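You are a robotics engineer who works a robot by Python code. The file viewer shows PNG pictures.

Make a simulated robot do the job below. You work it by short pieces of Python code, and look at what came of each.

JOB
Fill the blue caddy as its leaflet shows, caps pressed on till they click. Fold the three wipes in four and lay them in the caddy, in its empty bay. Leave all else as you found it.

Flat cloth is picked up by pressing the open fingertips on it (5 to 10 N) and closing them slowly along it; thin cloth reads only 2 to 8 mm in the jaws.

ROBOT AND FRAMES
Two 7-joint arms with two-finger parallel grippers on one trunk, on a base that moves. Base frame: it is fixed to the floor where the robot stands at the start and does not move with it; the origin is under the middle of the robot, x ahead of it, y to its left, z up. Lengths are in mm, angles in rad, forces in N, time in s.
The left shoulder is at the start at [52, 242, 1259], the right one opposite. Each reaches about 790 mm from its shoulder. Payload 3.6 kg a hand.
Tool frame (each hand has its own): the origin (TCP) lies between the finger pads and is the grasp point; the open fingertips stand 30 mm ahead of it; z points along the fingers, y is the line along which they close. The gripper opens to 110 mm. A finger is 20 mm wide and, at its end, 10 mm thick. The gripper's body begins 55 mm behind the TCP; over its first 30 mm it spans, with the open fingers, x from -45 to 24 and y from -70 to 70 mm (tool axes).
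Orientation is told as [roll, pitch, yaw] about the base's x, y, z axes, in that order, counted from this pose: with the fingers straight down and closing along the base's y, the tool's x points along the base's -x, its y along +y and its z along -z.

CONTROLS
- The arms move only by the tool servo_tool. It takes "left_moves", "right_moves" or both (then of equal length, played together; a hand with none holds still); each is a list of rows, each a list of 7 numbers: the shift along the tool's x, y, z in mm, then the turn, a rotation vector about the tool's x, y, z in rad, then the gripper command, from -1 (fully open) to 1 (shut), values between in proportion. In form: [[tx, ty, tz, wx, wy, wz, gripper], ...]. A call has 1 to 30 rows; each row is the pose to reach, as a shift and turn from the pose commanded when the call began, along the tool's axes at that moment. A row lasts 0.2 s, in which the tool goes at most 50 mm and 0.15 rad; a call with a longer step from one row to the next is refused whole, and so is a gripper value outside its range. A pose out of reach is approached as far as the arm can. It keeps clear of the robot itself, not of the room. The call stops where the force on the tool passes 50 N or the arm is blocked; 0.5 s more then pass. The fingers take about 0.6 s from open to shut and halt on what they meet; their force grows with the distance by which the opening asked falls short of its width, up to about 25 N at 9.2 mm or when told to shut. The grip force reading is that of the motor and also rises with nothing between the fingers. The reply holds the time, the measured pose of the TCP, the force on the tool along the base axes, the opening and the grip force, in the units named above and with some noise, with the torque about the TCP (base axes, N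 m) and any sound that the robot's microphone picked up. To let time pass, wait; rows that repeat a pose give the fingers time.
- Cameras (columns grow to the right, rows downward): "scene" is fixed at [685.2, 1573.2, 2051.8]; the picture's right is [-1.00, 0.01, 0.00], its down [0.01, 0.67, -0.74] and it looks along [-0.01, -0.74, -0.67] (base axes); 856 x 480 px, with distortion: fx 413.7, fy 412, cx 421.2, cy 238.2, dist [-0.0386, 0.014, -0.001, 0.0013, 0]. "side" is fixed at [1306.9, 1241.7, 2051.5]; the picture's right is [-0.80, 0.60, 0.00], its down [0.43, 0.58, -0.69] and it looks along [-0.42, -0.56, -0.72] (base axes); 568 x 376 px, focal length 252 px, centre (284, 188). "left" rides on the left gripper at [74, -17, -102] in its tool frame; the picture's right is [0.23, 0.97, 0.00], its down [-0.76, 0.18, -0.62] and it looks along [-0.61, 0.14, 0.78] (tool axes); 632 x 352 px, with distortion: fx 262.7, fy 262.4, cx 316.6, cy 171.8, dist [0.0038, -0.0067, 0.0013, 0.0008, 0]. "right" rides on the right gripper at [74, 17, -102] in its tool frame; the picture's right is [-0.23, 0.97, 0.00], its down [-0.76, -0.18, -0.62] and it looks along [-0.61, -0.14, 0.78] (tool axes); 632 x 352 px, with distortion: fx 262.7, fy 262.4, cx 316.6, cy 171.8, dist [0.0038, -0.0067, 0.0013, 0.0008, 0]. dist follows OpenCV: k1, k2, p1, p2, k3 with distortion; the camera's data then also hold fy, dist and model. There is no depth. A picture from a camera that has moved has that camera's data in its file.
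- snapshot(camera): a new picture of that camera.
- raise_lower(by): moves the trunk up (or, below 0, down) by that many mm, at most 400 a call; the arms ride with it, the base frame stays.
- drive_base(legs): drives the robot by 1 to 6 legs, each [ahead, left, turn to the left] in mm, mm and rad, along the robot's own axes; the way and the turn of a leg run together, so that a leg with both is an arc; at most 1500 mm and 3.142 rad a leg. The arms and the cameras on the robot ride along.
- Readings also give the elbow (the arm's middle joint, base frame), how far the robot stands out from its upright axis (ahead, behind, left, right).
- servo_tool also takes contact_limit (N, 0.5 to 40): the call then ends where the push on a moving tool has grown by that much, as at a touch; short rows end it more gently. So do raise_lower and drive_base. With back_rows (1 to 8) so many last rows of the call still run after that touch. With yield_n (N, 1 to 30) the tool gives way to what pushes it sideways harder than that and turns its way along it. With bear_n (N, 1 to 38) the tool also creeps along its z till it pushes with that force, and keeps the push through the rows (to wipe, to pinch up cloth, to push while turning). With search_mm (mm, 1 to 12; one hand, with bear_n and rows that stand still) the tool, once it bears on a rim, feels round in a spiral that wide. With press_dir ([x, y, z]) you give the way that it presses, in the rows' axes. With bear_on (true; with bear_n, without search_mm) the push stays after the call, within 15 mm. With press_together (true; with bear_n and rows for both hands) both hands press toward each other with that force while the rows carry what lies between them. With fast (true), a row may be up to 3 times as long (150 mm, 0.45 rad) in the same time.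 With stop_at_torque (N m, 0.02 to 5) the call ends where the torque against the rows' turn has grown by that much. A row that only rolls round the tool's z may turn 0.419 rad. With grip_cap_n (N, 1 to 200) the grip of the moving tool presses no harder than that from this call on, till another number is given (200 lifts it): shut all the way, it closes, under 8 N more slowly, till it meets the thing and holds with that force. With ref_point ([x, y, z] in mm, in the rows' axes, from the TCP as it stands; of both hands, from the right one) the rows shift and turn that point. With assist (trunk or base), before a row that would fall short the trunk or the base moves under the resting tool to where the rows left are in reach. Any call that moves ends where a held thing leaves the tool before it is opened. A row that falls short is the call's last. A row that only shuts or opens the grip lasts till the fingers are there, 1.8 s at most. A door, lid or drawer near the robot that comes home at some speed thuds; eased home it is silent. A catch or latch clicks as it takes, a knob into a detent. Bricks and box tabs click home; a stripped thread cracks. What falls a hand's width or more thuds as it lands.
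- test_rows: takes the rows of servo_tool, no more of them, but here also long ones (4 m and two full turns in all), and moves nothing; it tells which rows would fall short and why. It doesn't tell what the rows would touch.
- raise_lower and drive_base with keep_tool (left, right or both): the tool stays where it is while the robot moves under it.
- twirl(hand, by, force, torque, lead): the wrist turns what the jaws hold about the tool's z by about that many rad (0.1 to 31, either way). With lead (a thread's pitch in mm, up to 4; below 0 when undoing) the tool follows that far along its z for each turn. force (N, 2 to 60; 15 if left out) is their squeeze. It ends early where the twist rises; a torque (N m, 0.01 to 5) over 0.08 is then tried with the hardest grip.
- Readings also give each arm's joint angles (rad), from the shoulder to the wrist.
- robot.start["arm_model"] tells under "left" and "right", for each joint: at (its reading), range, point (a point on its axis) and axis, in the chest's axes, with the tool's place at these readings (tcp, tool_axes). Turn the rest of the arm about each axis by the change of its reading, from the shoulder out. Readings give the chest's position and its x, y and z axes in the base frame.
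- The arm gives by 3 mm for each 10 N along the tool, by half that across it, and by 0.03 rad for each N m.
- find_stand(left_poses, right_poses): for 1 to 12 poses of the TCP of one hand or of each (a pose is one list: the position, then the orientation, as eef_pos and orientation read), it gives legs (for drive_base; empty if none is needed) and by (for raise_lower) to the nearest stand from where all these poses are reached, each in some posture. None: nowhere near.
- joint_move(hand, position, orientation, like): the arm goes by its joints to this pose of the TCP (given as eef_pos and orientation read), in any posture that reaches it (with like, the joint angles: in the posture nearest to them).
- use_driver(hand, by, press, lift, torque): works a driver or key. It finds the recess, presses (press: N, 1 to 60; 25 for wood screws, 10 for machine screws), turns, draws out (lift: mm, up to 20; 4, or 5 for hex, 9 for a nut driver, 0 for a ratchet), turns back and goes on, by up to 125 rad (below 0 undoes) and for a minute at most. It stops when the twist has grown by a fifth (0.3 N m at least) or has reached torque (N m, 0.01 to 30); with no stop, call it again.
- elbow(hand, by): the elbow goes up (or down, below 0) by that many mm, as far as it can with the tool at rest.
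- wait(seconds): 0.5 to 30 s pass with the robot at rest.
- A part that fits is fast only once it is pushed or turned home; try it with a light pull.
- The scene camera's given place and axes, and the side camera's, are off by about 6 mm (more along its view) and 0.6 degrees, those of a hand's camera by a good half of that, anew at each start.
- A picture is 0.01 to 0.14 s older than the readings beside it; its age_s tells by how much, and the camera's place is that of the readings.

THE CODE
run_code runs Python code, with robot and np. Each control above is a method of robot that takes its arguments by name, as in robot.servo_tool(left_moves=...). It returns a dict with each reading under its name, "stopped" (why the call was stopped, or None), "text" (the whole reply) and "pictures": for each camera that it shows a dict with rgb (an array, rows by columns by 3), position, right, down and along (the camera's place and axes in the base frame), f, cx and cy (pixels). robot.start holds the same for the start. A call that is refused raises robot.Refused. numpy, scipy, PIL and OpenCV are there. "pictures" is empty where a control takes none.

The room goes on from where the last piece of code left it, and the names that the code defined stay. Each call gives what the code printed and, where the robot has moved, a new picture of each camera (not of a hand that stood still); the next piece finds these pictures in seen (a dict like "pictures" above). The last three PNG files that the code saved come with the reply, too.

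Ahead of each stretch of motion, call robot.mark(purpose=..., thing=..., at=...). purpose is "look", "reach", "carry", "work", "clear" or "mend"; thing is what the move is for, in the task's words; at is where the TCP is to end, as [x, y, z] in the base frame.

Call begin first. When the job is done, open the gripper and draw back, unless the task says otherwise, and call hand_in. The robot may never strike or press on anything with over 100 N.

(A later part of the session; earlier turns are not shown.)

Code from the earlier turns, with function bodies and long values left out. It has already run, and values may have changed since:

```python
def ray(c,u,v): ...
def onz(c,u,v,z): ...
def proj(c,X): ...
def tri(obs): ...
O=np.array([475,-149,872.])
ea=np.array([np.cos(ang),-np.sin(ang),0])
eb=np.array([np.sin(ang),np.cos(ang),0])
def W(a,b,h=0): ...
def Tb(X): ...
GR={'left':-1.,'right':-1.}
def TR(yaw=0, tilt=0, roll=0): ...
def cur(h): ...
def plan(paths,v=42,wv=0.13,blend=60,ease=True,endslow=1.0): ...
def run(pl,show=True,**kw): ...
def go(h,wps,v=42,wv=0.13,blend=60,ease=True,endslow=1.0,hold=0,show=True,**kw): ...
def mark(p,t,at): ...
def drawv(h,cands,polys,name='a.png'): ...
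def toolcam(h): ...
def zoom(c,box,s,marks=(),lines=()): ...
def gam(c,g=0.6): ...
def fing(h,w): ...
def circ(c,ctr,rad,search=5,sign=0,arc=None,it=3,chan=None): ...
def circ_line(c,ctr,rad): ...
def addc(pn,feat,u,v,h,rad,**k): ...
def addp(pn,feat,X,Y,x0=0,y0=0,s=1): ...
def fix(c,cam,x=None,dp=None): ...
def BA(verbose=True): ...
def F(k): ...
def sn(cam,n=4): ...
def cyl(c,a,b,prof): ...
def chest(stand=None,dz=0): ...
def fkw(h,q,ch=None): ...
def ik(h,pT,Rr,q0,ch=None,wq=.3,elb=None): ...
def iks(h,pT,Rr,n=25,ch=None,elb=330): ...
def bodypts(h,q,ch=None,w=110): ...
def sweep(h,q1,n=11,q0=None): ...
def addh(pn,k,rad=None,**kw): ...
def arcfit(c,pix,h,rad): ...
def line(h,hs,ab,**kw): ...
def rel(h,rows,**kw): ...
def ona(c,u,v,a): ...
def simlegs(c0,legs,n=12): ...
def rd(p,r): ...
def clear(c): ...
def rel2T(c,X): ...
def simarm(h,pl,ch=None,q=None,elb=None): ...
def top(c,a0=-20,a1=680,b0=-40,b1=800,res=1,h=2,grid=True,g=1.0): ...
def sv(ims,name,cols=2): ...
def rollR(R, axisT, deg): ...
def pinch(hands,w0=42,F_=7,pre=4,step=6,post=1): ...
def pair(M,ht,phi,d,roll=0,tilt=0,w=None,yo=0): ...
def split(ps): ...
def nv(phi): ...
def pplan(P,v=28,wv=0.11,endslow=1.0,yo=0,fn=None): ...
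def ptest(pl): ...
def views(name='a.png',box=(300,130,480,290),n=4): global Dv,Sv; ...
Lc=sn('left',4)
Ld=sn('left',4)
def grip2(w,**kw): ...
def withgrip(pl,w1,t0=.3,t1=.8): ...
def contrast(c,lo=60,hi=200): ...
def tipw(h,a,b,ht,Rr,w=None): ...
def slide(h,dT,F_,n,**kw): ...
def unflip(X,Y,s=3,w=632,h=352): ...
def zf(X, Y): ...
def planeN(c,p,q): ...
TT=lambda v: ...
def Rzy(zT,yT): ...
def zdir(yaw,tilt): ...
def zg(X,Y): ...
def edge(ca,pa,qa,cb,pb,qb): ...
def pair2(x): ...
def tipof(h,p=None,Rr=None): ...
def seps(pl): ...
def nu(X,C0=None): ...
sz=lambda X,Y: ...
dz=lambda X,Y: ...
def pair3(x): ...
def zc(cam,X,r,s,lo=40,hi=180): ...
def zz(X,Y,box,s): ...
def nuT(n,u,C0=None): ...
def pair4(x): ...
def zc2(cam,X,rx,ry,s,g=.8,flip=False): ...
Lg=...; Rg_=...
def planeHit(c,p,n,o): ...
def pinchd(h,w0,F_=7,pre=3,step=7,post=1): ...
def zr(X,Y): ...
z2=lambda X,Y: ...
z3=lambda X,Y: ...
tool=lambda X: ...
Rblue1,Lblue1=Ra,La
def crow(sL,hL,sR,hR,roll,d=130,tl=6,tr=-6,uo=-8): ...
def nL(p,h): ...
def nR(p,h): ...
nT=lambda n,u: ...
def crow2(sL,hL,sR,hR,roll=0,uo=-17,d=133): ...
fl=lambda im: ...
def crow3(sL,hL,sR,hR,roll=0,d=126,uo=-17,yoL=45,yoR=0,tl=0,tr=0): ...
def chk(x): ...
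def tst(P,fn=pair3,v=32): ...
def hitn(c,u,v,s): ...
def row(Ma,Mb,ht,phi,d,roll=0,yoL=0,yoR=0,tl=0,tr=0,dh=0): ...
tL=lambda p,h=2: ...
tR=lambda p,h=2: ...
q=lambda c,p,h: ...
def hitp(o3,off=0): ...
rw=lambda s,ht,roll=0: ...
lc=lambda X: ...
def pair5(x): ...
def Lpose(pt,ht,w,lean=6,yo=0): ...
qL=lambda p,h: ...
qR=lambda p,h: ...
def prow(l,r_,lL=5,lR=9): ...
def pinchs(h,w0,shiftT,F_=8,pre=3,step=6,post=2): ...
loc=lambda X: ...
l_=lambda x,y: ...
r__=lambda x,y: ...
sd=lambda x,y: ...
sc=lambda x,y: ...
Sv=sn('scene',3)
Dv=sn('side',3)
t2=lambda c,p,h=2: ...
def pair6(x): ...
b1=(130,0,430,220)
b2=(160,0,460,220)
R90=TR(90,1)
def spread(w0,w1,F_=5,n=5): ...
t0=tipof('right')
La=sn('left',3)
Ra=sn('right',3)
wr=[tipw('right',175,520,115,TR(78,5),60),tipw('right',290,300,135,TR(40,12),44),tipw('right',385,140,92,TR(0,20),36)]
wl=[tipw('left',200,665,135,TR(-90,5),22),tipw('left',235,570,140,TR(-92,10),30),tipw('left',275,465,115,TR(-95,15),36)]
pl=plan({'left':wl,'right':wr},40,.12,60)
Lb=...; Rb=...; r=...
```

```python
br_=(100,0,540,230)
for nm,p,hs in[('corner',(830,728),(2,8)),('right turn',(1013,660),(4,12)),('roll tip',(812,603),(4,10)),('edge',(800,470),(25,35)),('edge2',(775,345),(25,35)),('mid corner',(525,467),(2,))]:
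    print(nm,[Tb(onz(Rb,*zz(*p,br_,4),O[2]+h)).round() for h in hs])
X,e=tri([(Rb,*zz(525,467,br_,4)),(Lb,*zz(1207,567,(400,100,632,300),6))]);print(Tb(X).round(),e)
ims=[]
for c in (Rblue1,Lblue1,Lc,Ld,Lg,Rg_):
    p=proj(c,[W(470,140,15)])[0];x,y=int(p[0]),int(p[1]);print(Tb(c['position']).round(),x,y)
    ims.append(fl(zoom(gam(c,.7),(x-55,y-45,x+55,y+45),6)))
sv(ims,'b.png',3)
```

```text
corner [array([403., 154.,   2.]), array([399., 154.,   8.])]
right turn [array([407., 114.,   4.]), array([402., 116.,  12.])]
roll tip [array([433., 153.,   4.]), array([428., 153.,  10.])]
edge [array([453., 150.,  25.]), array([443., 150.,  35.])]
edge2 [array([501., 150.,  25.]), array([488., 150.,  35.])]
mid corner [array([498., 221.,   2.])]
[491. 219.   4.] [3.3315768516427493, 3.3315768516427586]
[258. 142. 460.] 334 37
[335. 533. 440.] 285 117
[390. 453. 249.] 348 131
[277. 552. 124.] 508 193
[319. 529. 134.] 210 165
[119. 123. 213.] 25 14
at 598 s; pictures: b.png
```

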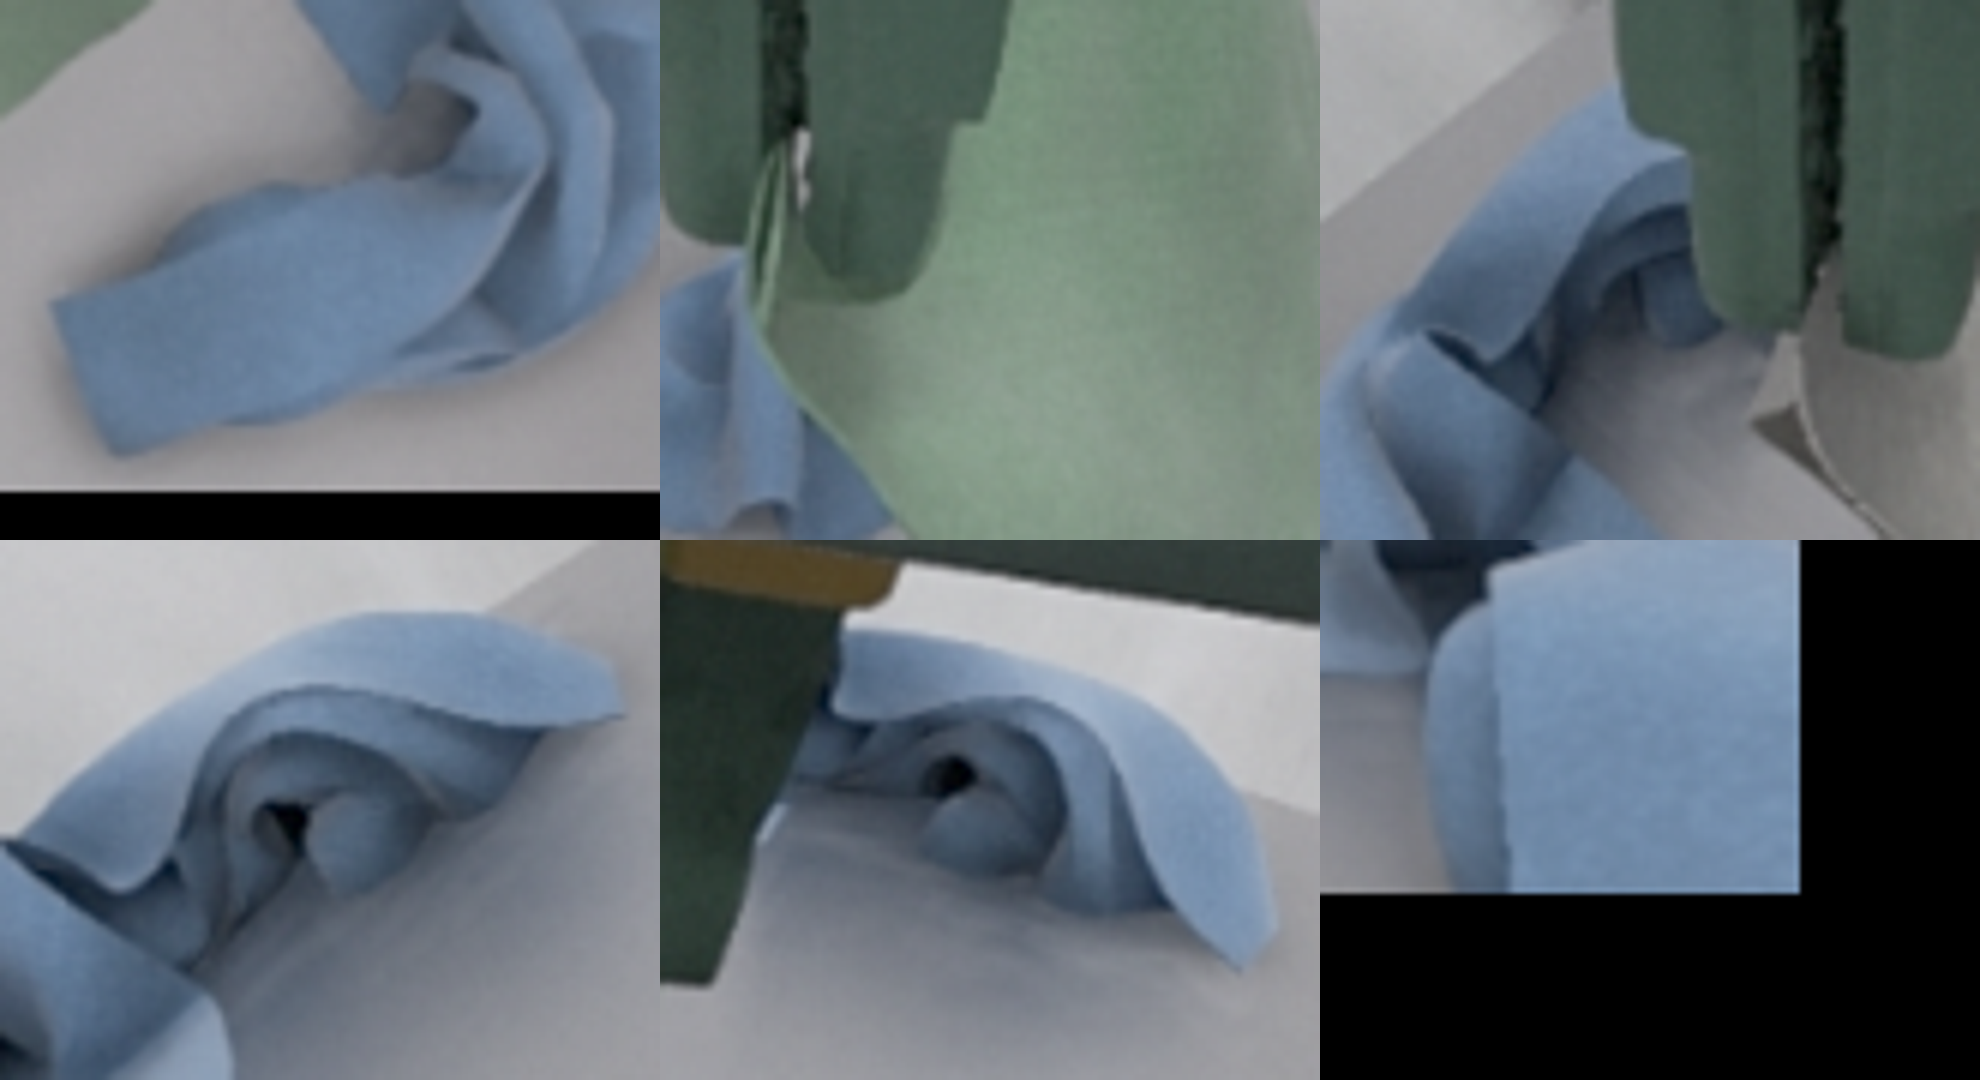

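```python
Rp=pair6([0,0,0,0,0,0,-90,88,0,0,0,10])[1][1]
mark('reach','blue wipe',(419,149,35))
wps=[tipw('right',405,142,70,pair6([0,0,0,0,0,0,-90,45,0,0,0,15])[1][1],34),tipw('right',423,149,44,Rp,31),tipw('right',424,149,4,Rp,31)]
if ptest(plan({'right':wps},26,.13,15)):
    r=run(plan({'right':wps[:2]},26,.13,15))
    Ra=sn('right',3);sv([fl(zoom(gam(Ra,.8),(140,0,480,220),5))],'b.png',1)
```

```text
15 rows: every row is in reach
t=600.8 stopped=None
 left: T[276.  473.  147.6] o[ 0.003 -0.262 -1.657] F[0.7 0.6 0. ] w=34.0 g=0.1 el[112. 750. 268.] q[ 1.12  0.29 -1.06  1.53  1.83 -2.    0.06]
 right: T[418.1 149.6  77.4] o[-0.18  -0.007  1.54 ] F[ 0.7 -0.4  0.6] w=31.1 g=0.1 el[117.  73. 348.] q[ 1.44  0.52 -1.69  0.9   1.86 -1.31 -0.76]
  | right joints allow a turn about the tool's z of: [3.84, -2.269]
at 601 s; pictures: scene, right, side, b.png
```

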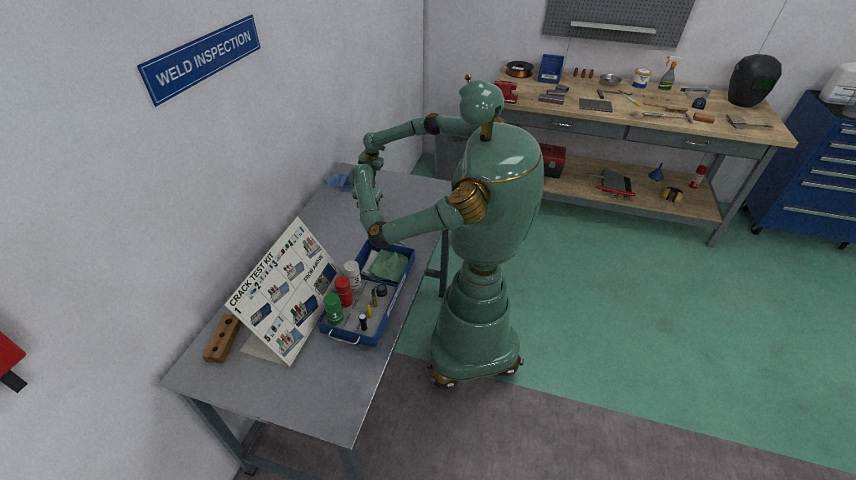

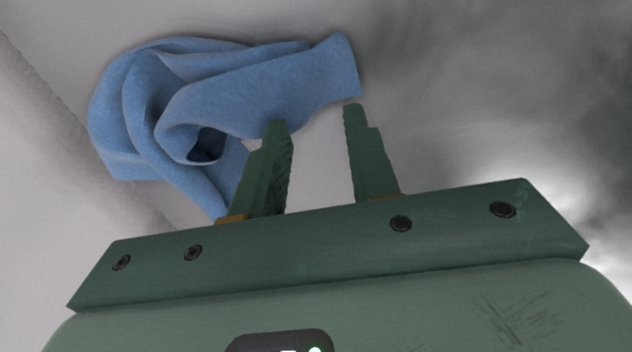

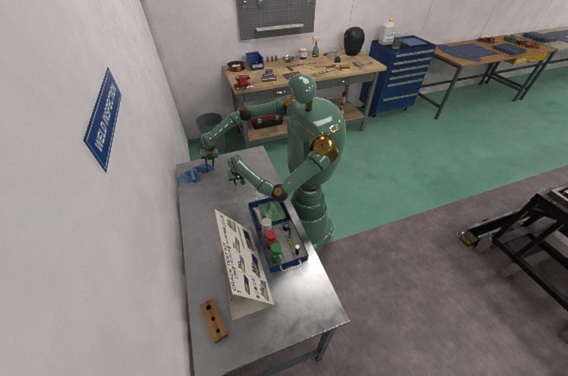

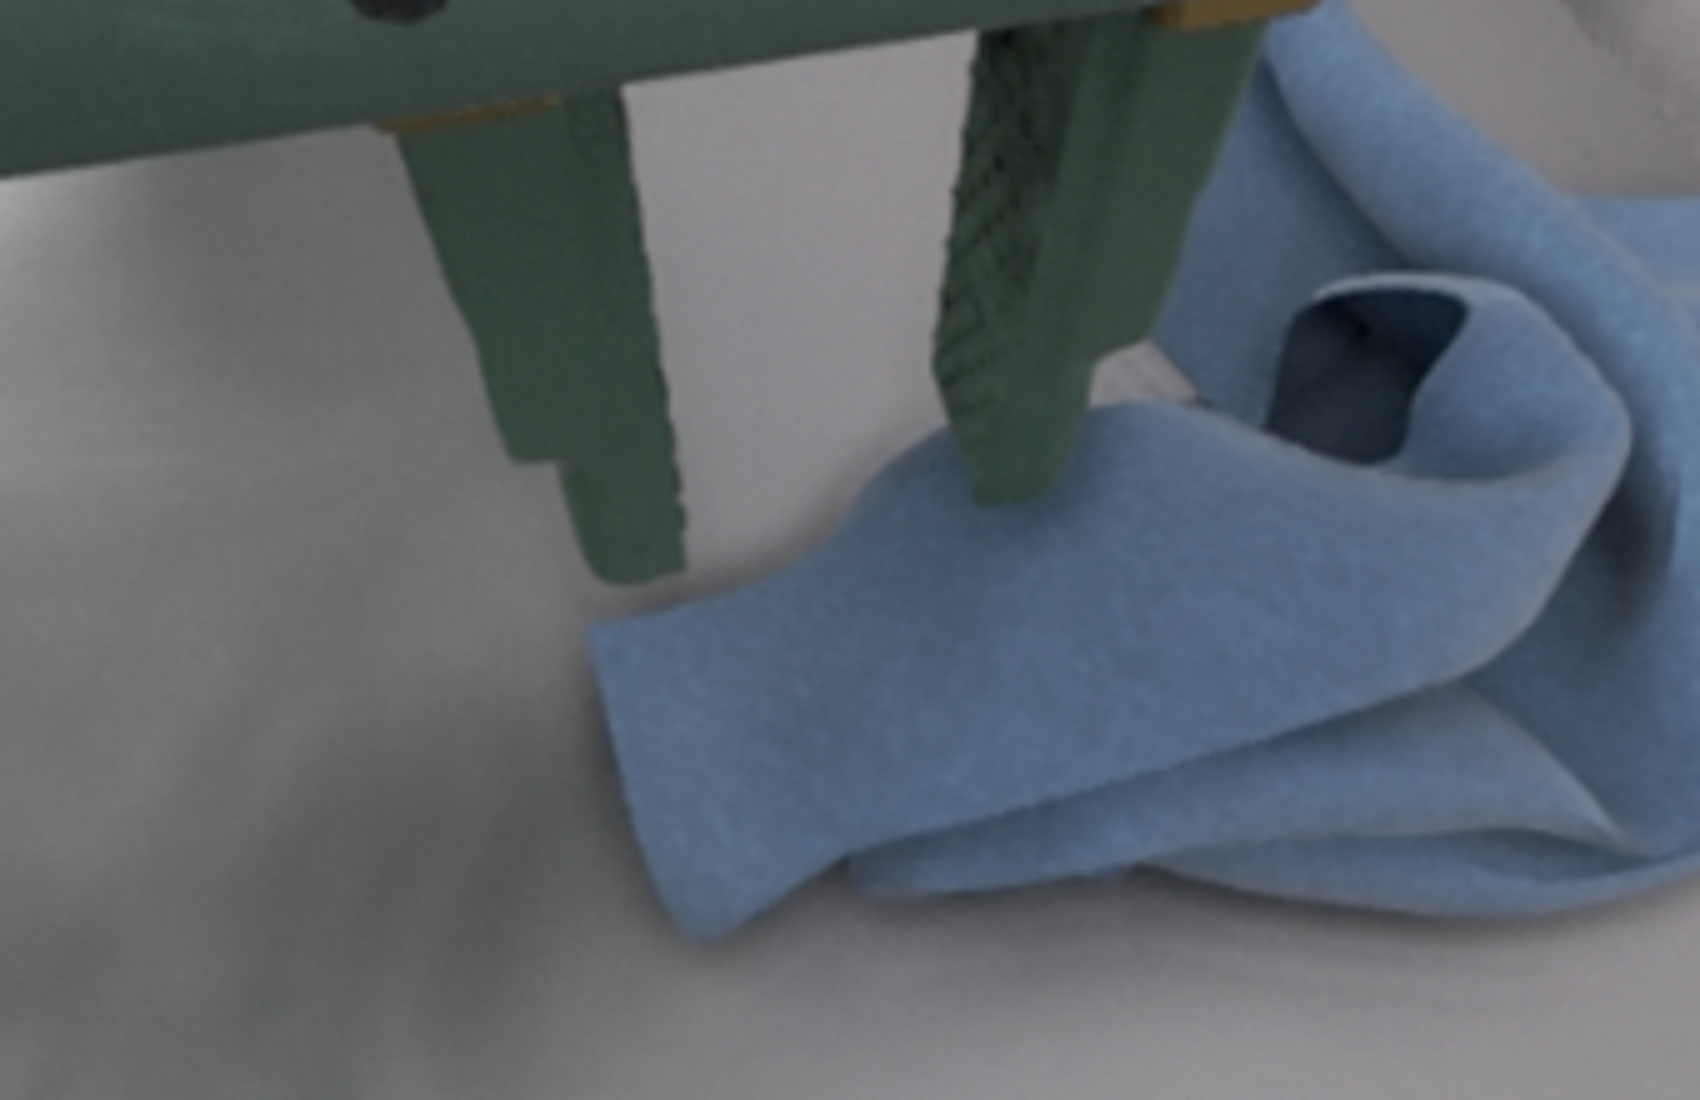

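```python
ba=(140,0,480,220)
for nm,a_,b_ in[('corner',(830,728),(590,627)),('turn',(1013,660),(705,942))]:
    X,e=tri([(Rb,*zz(*a_,br_,4)),(Ra,*zz(*b_,ba,5))]);print(nm,Tb(X).round(1),np.round(e,1))
# flap's left edge on the plane b=152
for p in[(700,600),(800,560),(860,495),(945,428),(1150,402)]:
    o,r_=ray(Ra,*zz(*p,ba,5));oT=Tb(o);rT=np.array([r_@ea,r_@eb,r_[2]]);print(p,(oT+rT*(152-oT[1])/rT[1]).round())
```

```text
corner [400.8 153.6   5.6] [0.2 0.2]
turn [408.2 113.7   2.7] [0.1 0.1]
(700, 600) [415. 152.  11.]
(800, 560) [427. 152.  19.]
(860, 495) [432. 152.  34.]
(945, 428) [440. 152.  47.]
(1150, 402) [467. 152.  47.]
at 601 s; pictures: none, as the robot has not moved
```

```python
Rp2=pair6([0,0,0,0,0,0,-90,88,0,0,0,3])[1][1]
wps=[tipw('right',411,150,32,Rp2,32),tipw('right',410,150,4,Rp2,32)]
pl=plan({'right':wps},14,.1,6)
if ptest(pl):
    mark('reach','blue wipe',(408,150,36))
    r=run(pl)
    Ra=sn('right',2);sv([fl(zoom(gam(Ra,.8),(160,0,460,220),4))],'b.png',1)
```

```text
5 rows: every row is in reach
t=602.2 stopped=None
 left: T[275.9 472.7 147.7] o[ 0.003 -0.26  -1.659] F[0.5 0.6 0. ] w=34.0 g=0.2 el[112. 750. 268.] q[ 1.12  0.29 -1.06  1.53  1.83 -2.    0.06]
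 right: T[408.6 149.5  39.1] o[-0.054  0.002  1.533] F[ 0.6 -0.5  0.6] w=31.1 g=0.1 el[127. 115. 323.] q[ 1.37  0.38 -1.66  0.61  1.95 -1.4  -0.89]
  | right joints allow a turn about the tool's z of: [4.014, -2.094]
at 602 s; pictures: scene, right, side, b.png
```

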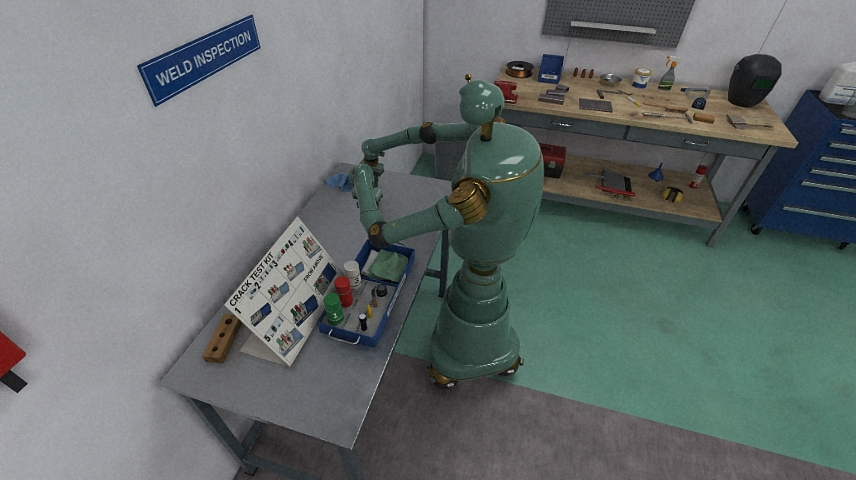

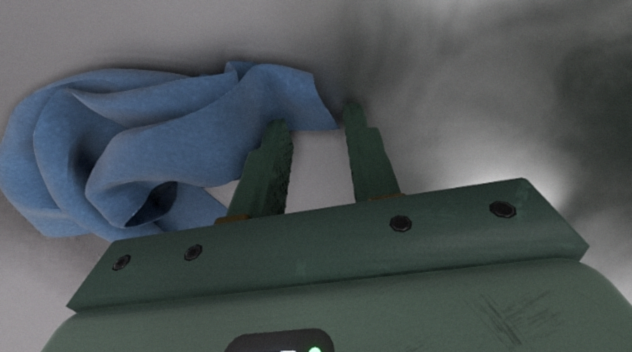

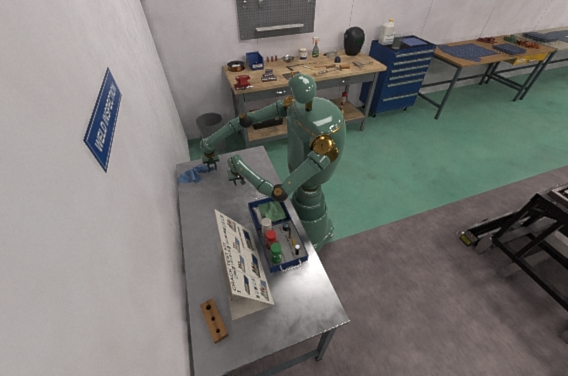

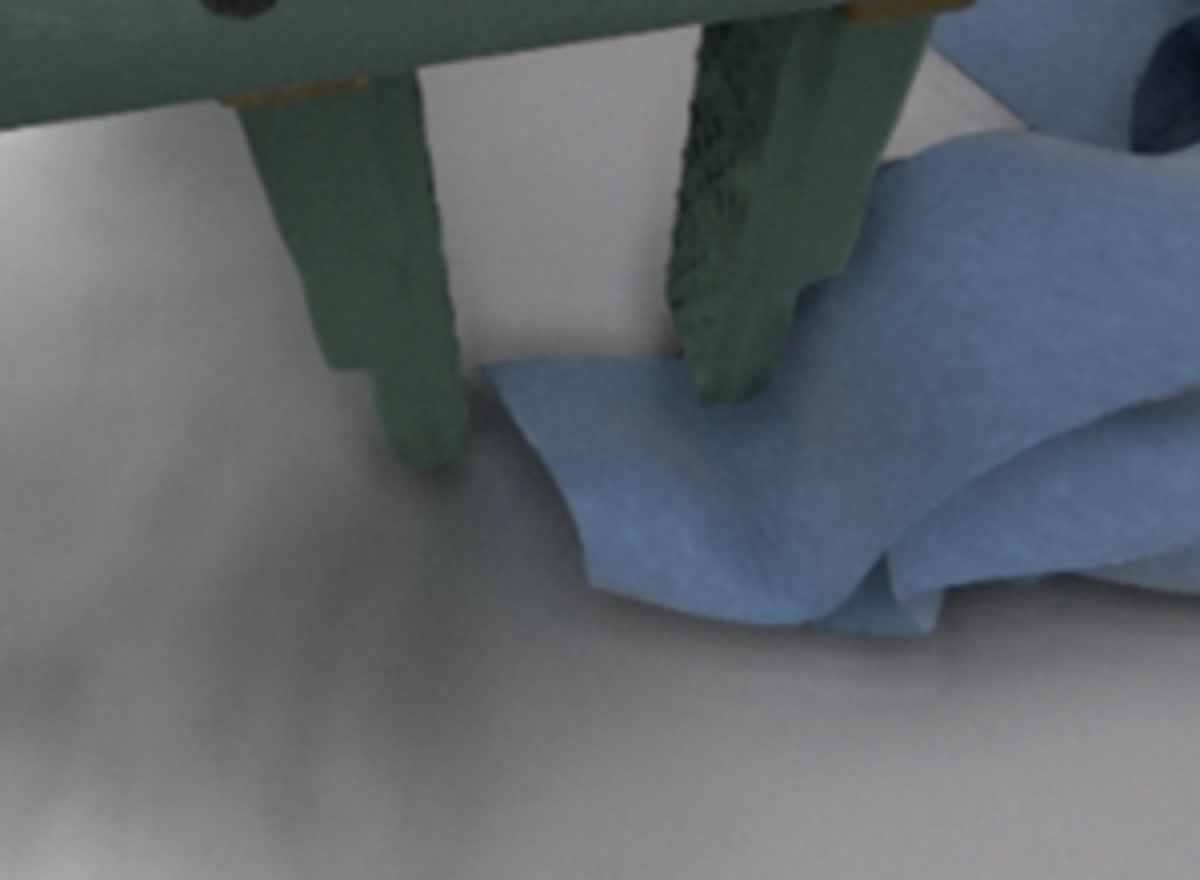

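```python
views('a.png')
Rv=sn('right',3)
sv([zoom(gam(Rv,.8),(160,0,480,300),3)],'b.png')
sv([top(Sv,150,680,-40,560,.7,2,g=.8),top(Dv,150,680,-40,560,.7,2,g=.8)],'c.png')
print(tipof('right'),tipof('left')) if True else 0
```

```text
[410.26304541 149.35406169   4.64378928] [275.29372564 465.04078801 115.40843112]
at 602 s; pictures: a.png, b.png, c.png
```

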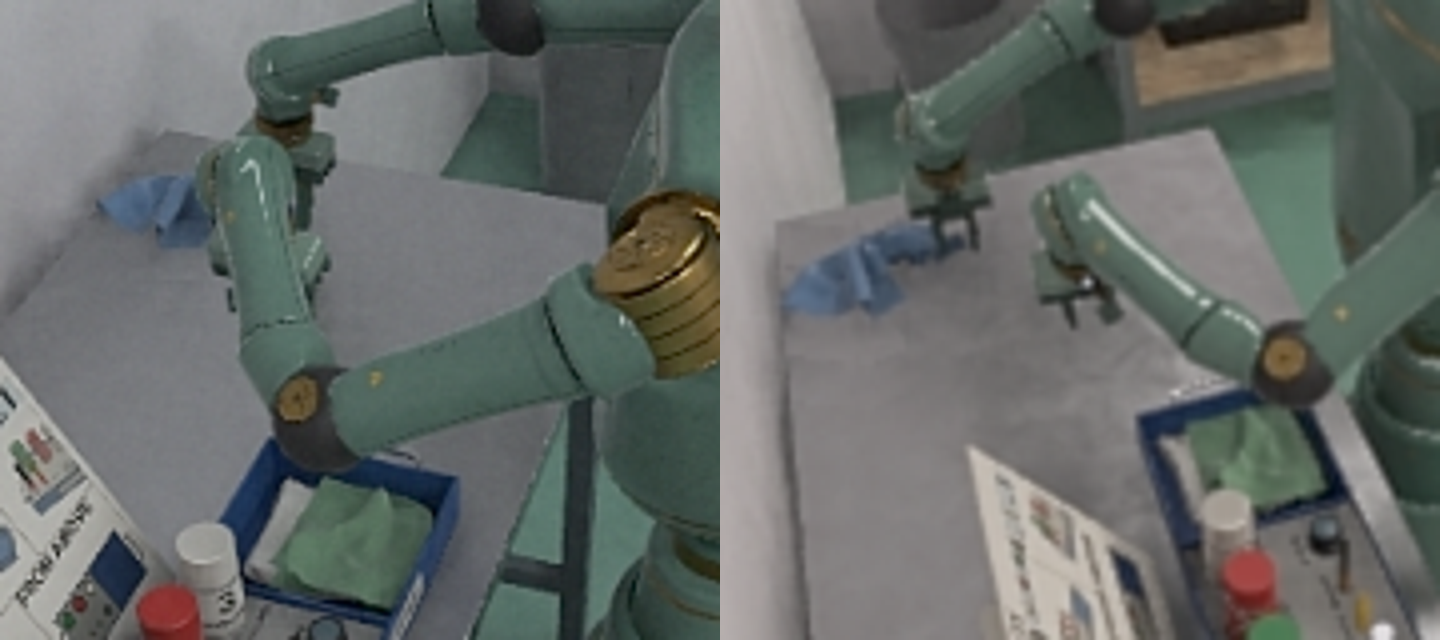

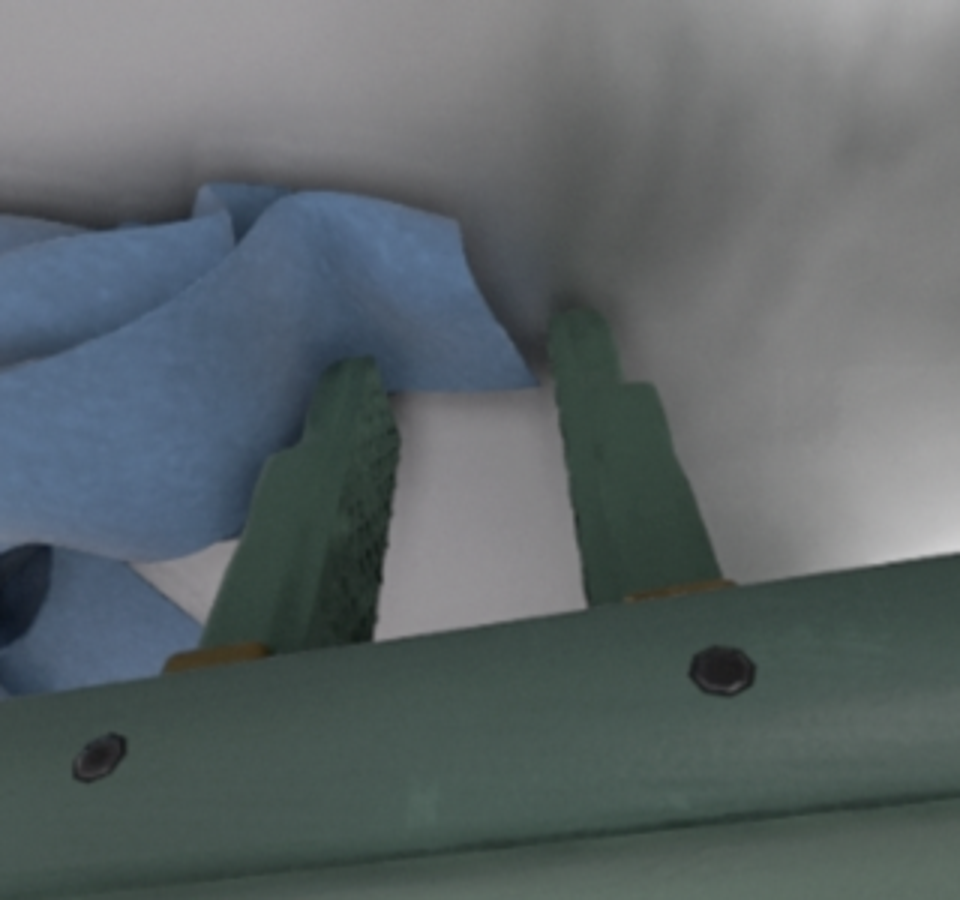

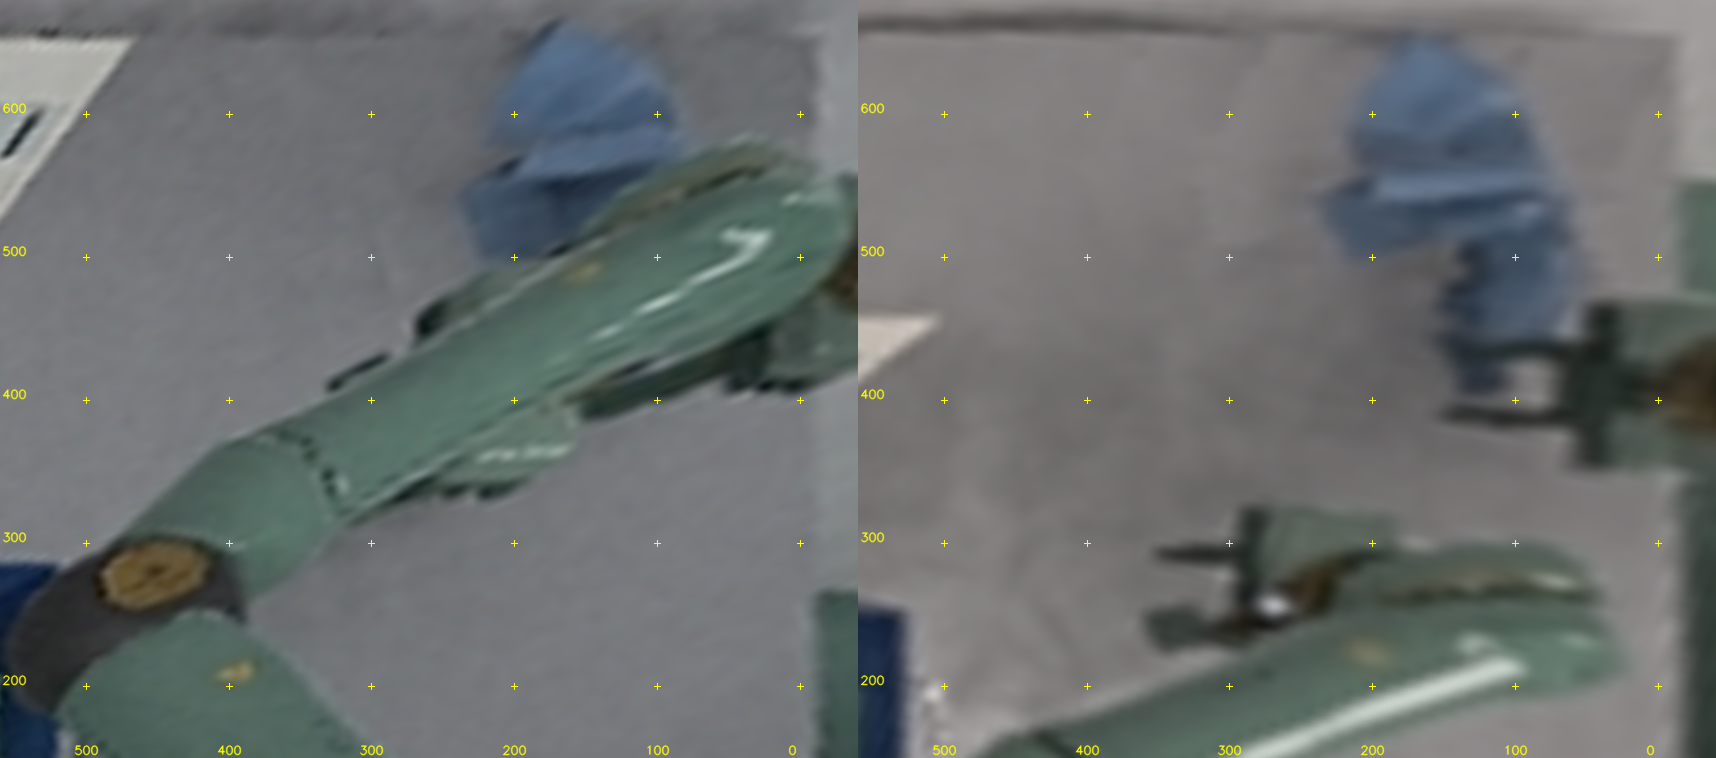

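```python
mark('work','blue wipe',(402,150,34))
r=pinchs('right',32,(-8,0),F_=7.5)
Rv=sn('right',3)
sv([zoom(gam(Rv,.8),(160,0,480,300),3)],'b.png')
print(tipof('right'))
```

```text
t=604.5 stopped=None
 left: T[275.6 473.3 147.9] o[ 0.005 -0.262 -1.659] F[ 0.6  0.4 -0.1] w=34.0 g=0.1 el[112. 750. 268.] q[ 1.12  0.29 -1.06  1.53  1.83 -2.    0.06]
 right: T[402.1 150.1  36. ] o[-0.06   0.002  1.533] F[ 1.8 -0.3  7.7] w=6.9 g=15.7 el[122. 102. 323.] q[ 1.36  0.42 -1.66  0.7   1.93 -1.39 -0.85]
  | right joints allow a turn about the tool's z of: [4.014, -2.094]
[403.84573519 150.01894019   1.55404369]
at 604 s; pictures: scene, right, side, b.png
```

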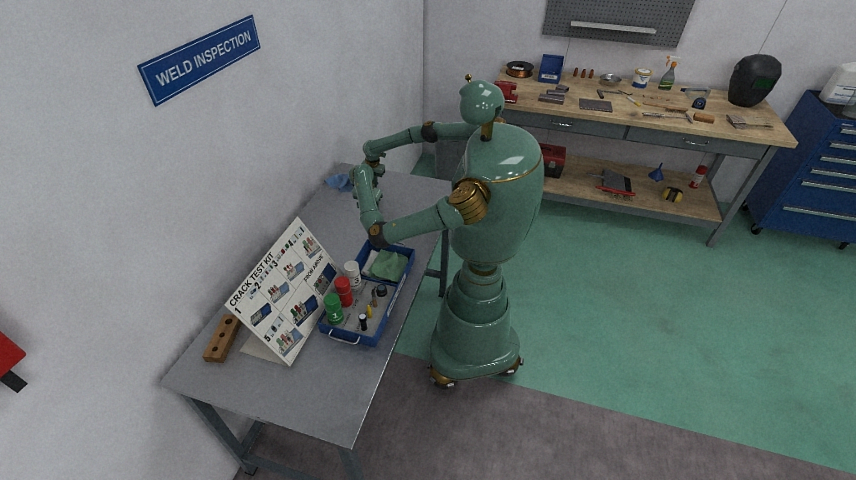

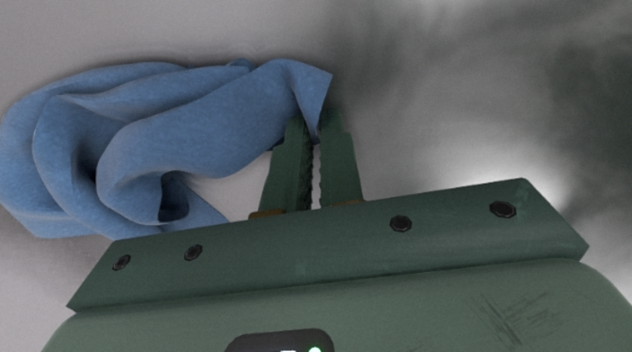

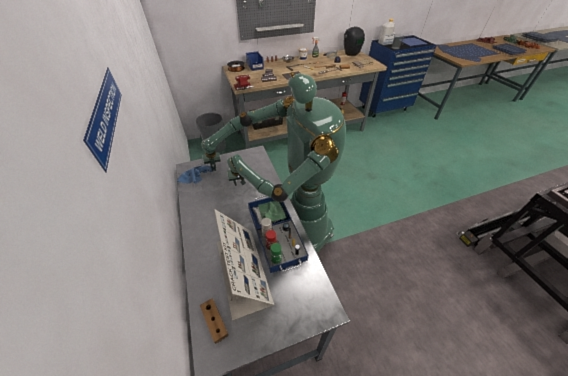

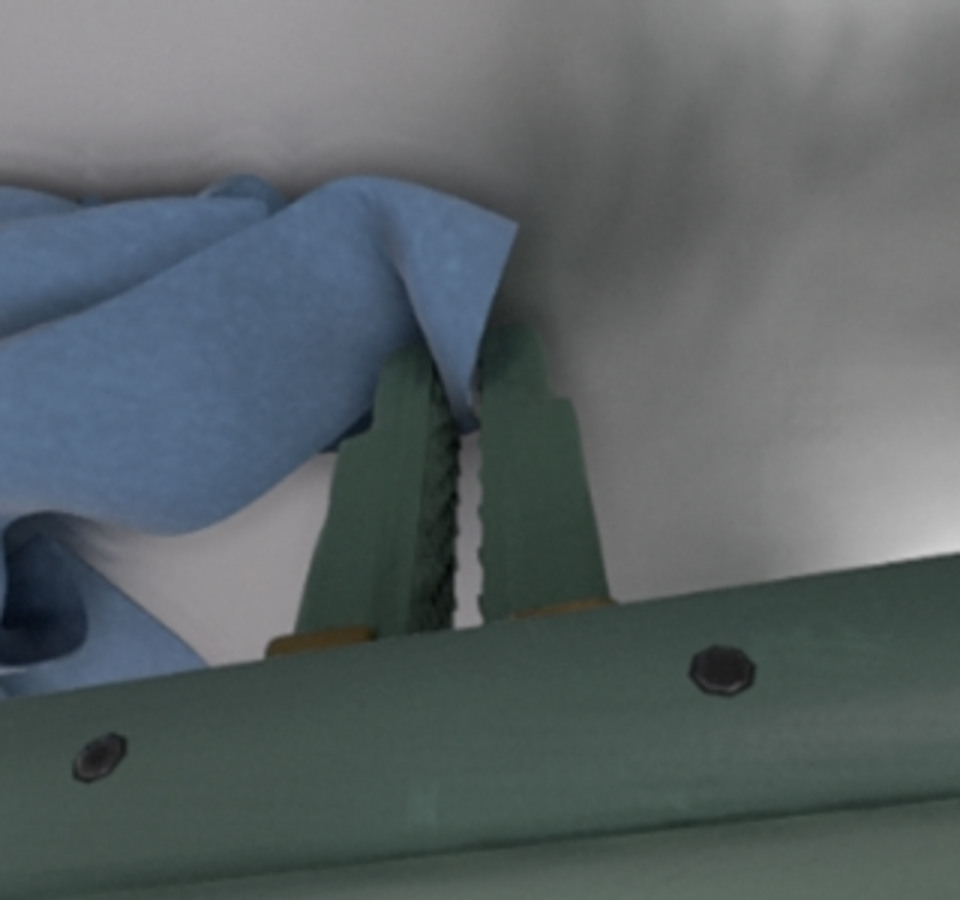

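```python
Rd=TR(100,0,0)
wps=[tipw('right',385,166,22,Rp2),tipw('right',285,262,30,TR(94,0,1)),tipw('right',185,322,32,Rd)]
pl=plan({'right':wps},v=24,wv=.1,blend=50)
if ptest(pl):
    mark('carry','blue wipe',(185,322,62))
    r=run(pl)
views('a.png')
Rv=sn('right',3);Lv=sn('left',3)
sv([gam(Rv,.8)['rgb'] if isinstance(gam(Rv,.8),dict) else gam(Rv,.8),gam(Lv,.8)['rgb']],'b.png')
sv([top(Sv,100,630,0,600,.7,2,g=.8),top(Dv,100,630,0,600,.7,2,g=.8)],'c.png')
```

```text
14 rows: every row is in reach
t=607.7 stopped=None
 left: T[276.  472.9 147.7] o[ 0.003 -0.262 -1.657] F[0.3 0.4 0. ] w=34.0 g=0.1 el[113. 751. 267.] q[ 1.12  0.29 -1.06  1.53  1.83 -2.    0.06]
 right: T[183.5 322.1  64.8] o[ 0.007 -0.002  1.746] F[ 0.5 -0.3  0.5] w=6.3 g=14.5 el[111.  60. 353.] q[ 1.48  0.56 -1.87  1.9   1.72 -1.49  0.09]
  | right joints allow a turn about the tool's z of: [2.967, -3.142]
at 608 s; pictures: scene, right, side, a.png, b.png, c.png
```

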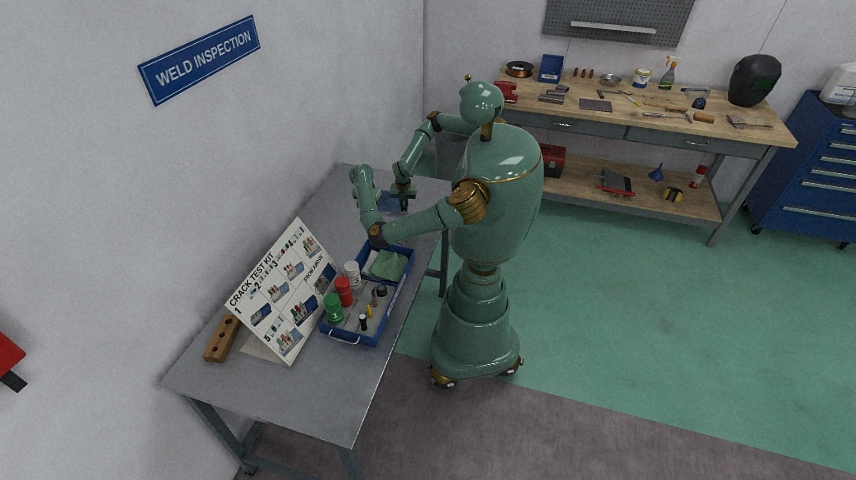

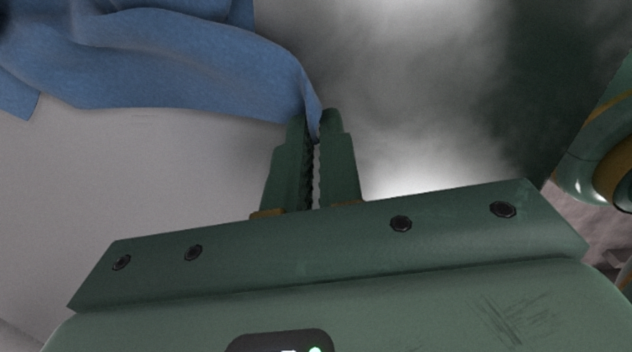

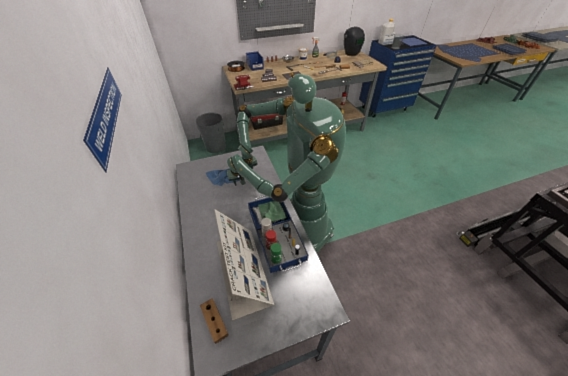

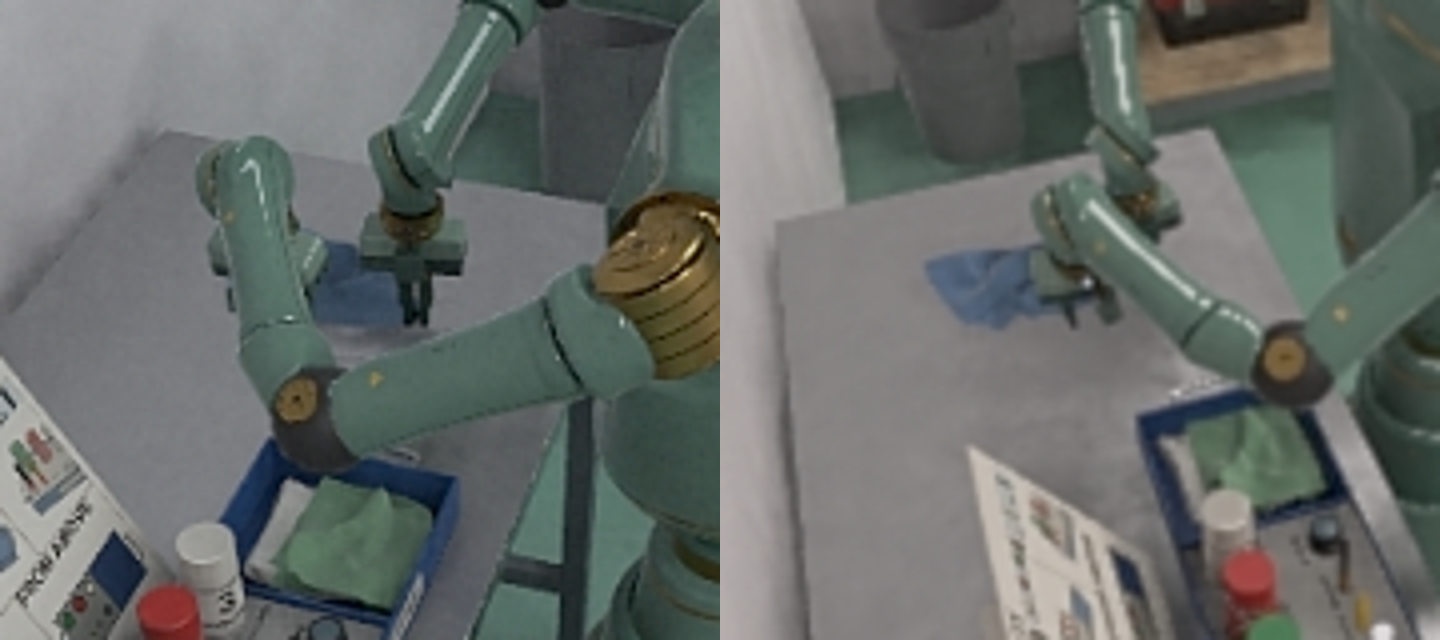

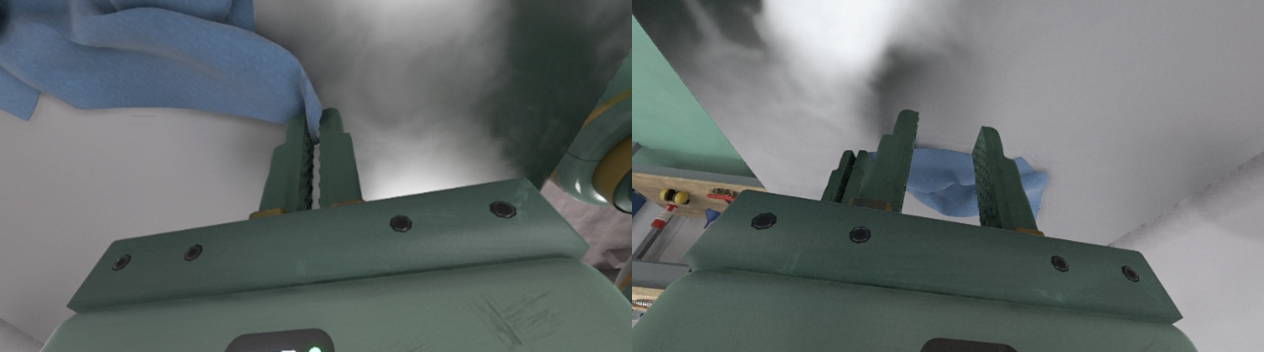

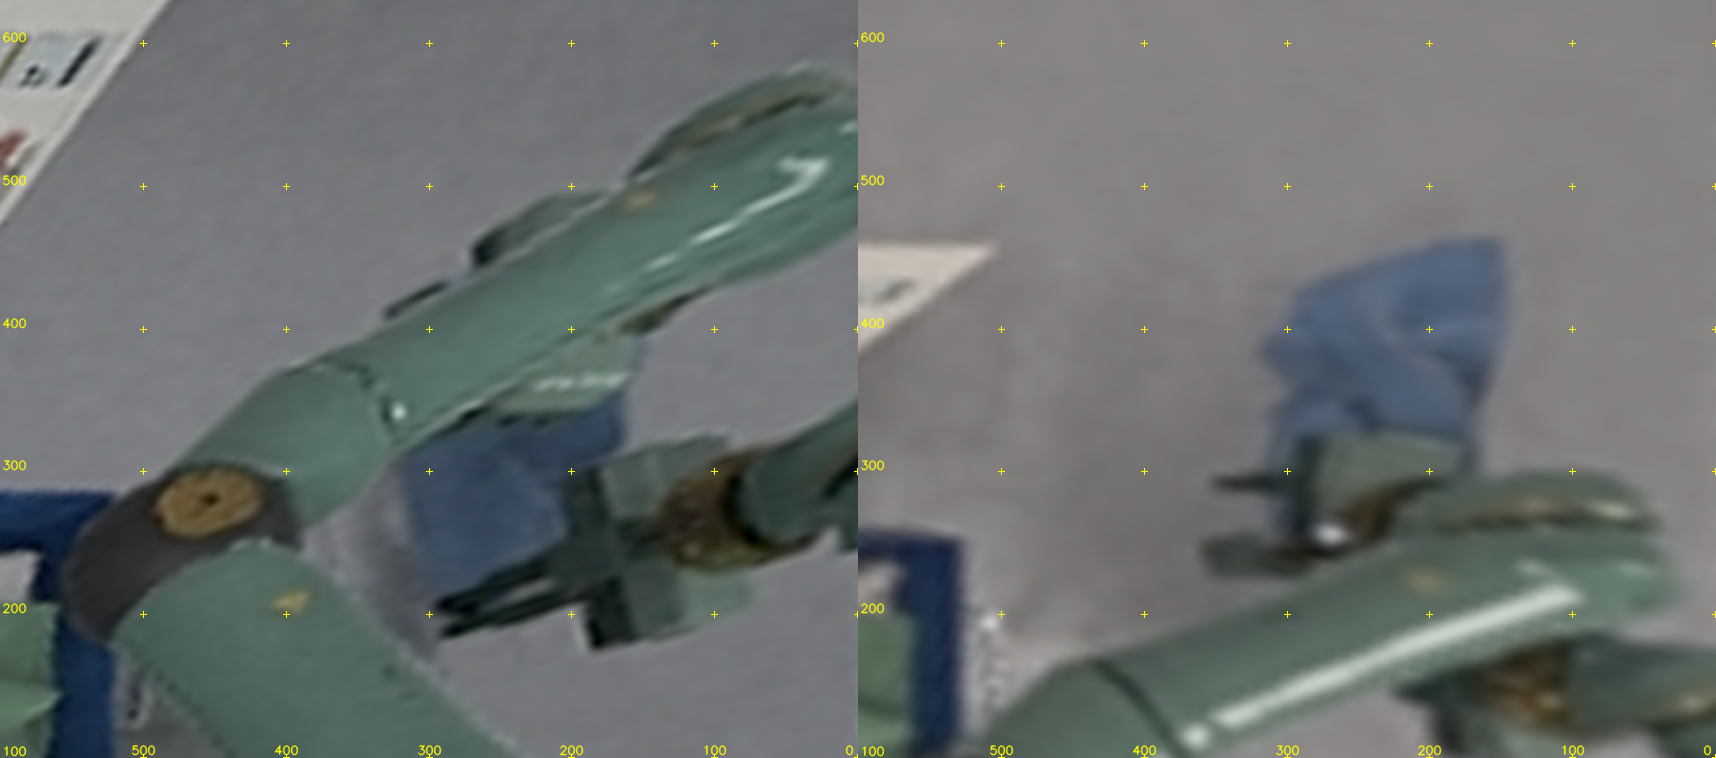

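```python
Rv=sn('right',6);Lv=sn('left',6)
sv([zoom(gam(Rv,.7),(0,0,380,180),5)],'a.png')
sv([zoom(gam(Lv,.7),(180,100,460,250),6)],'b.png')
```

```text
at 608 s; pictures: a.png, b.png
```

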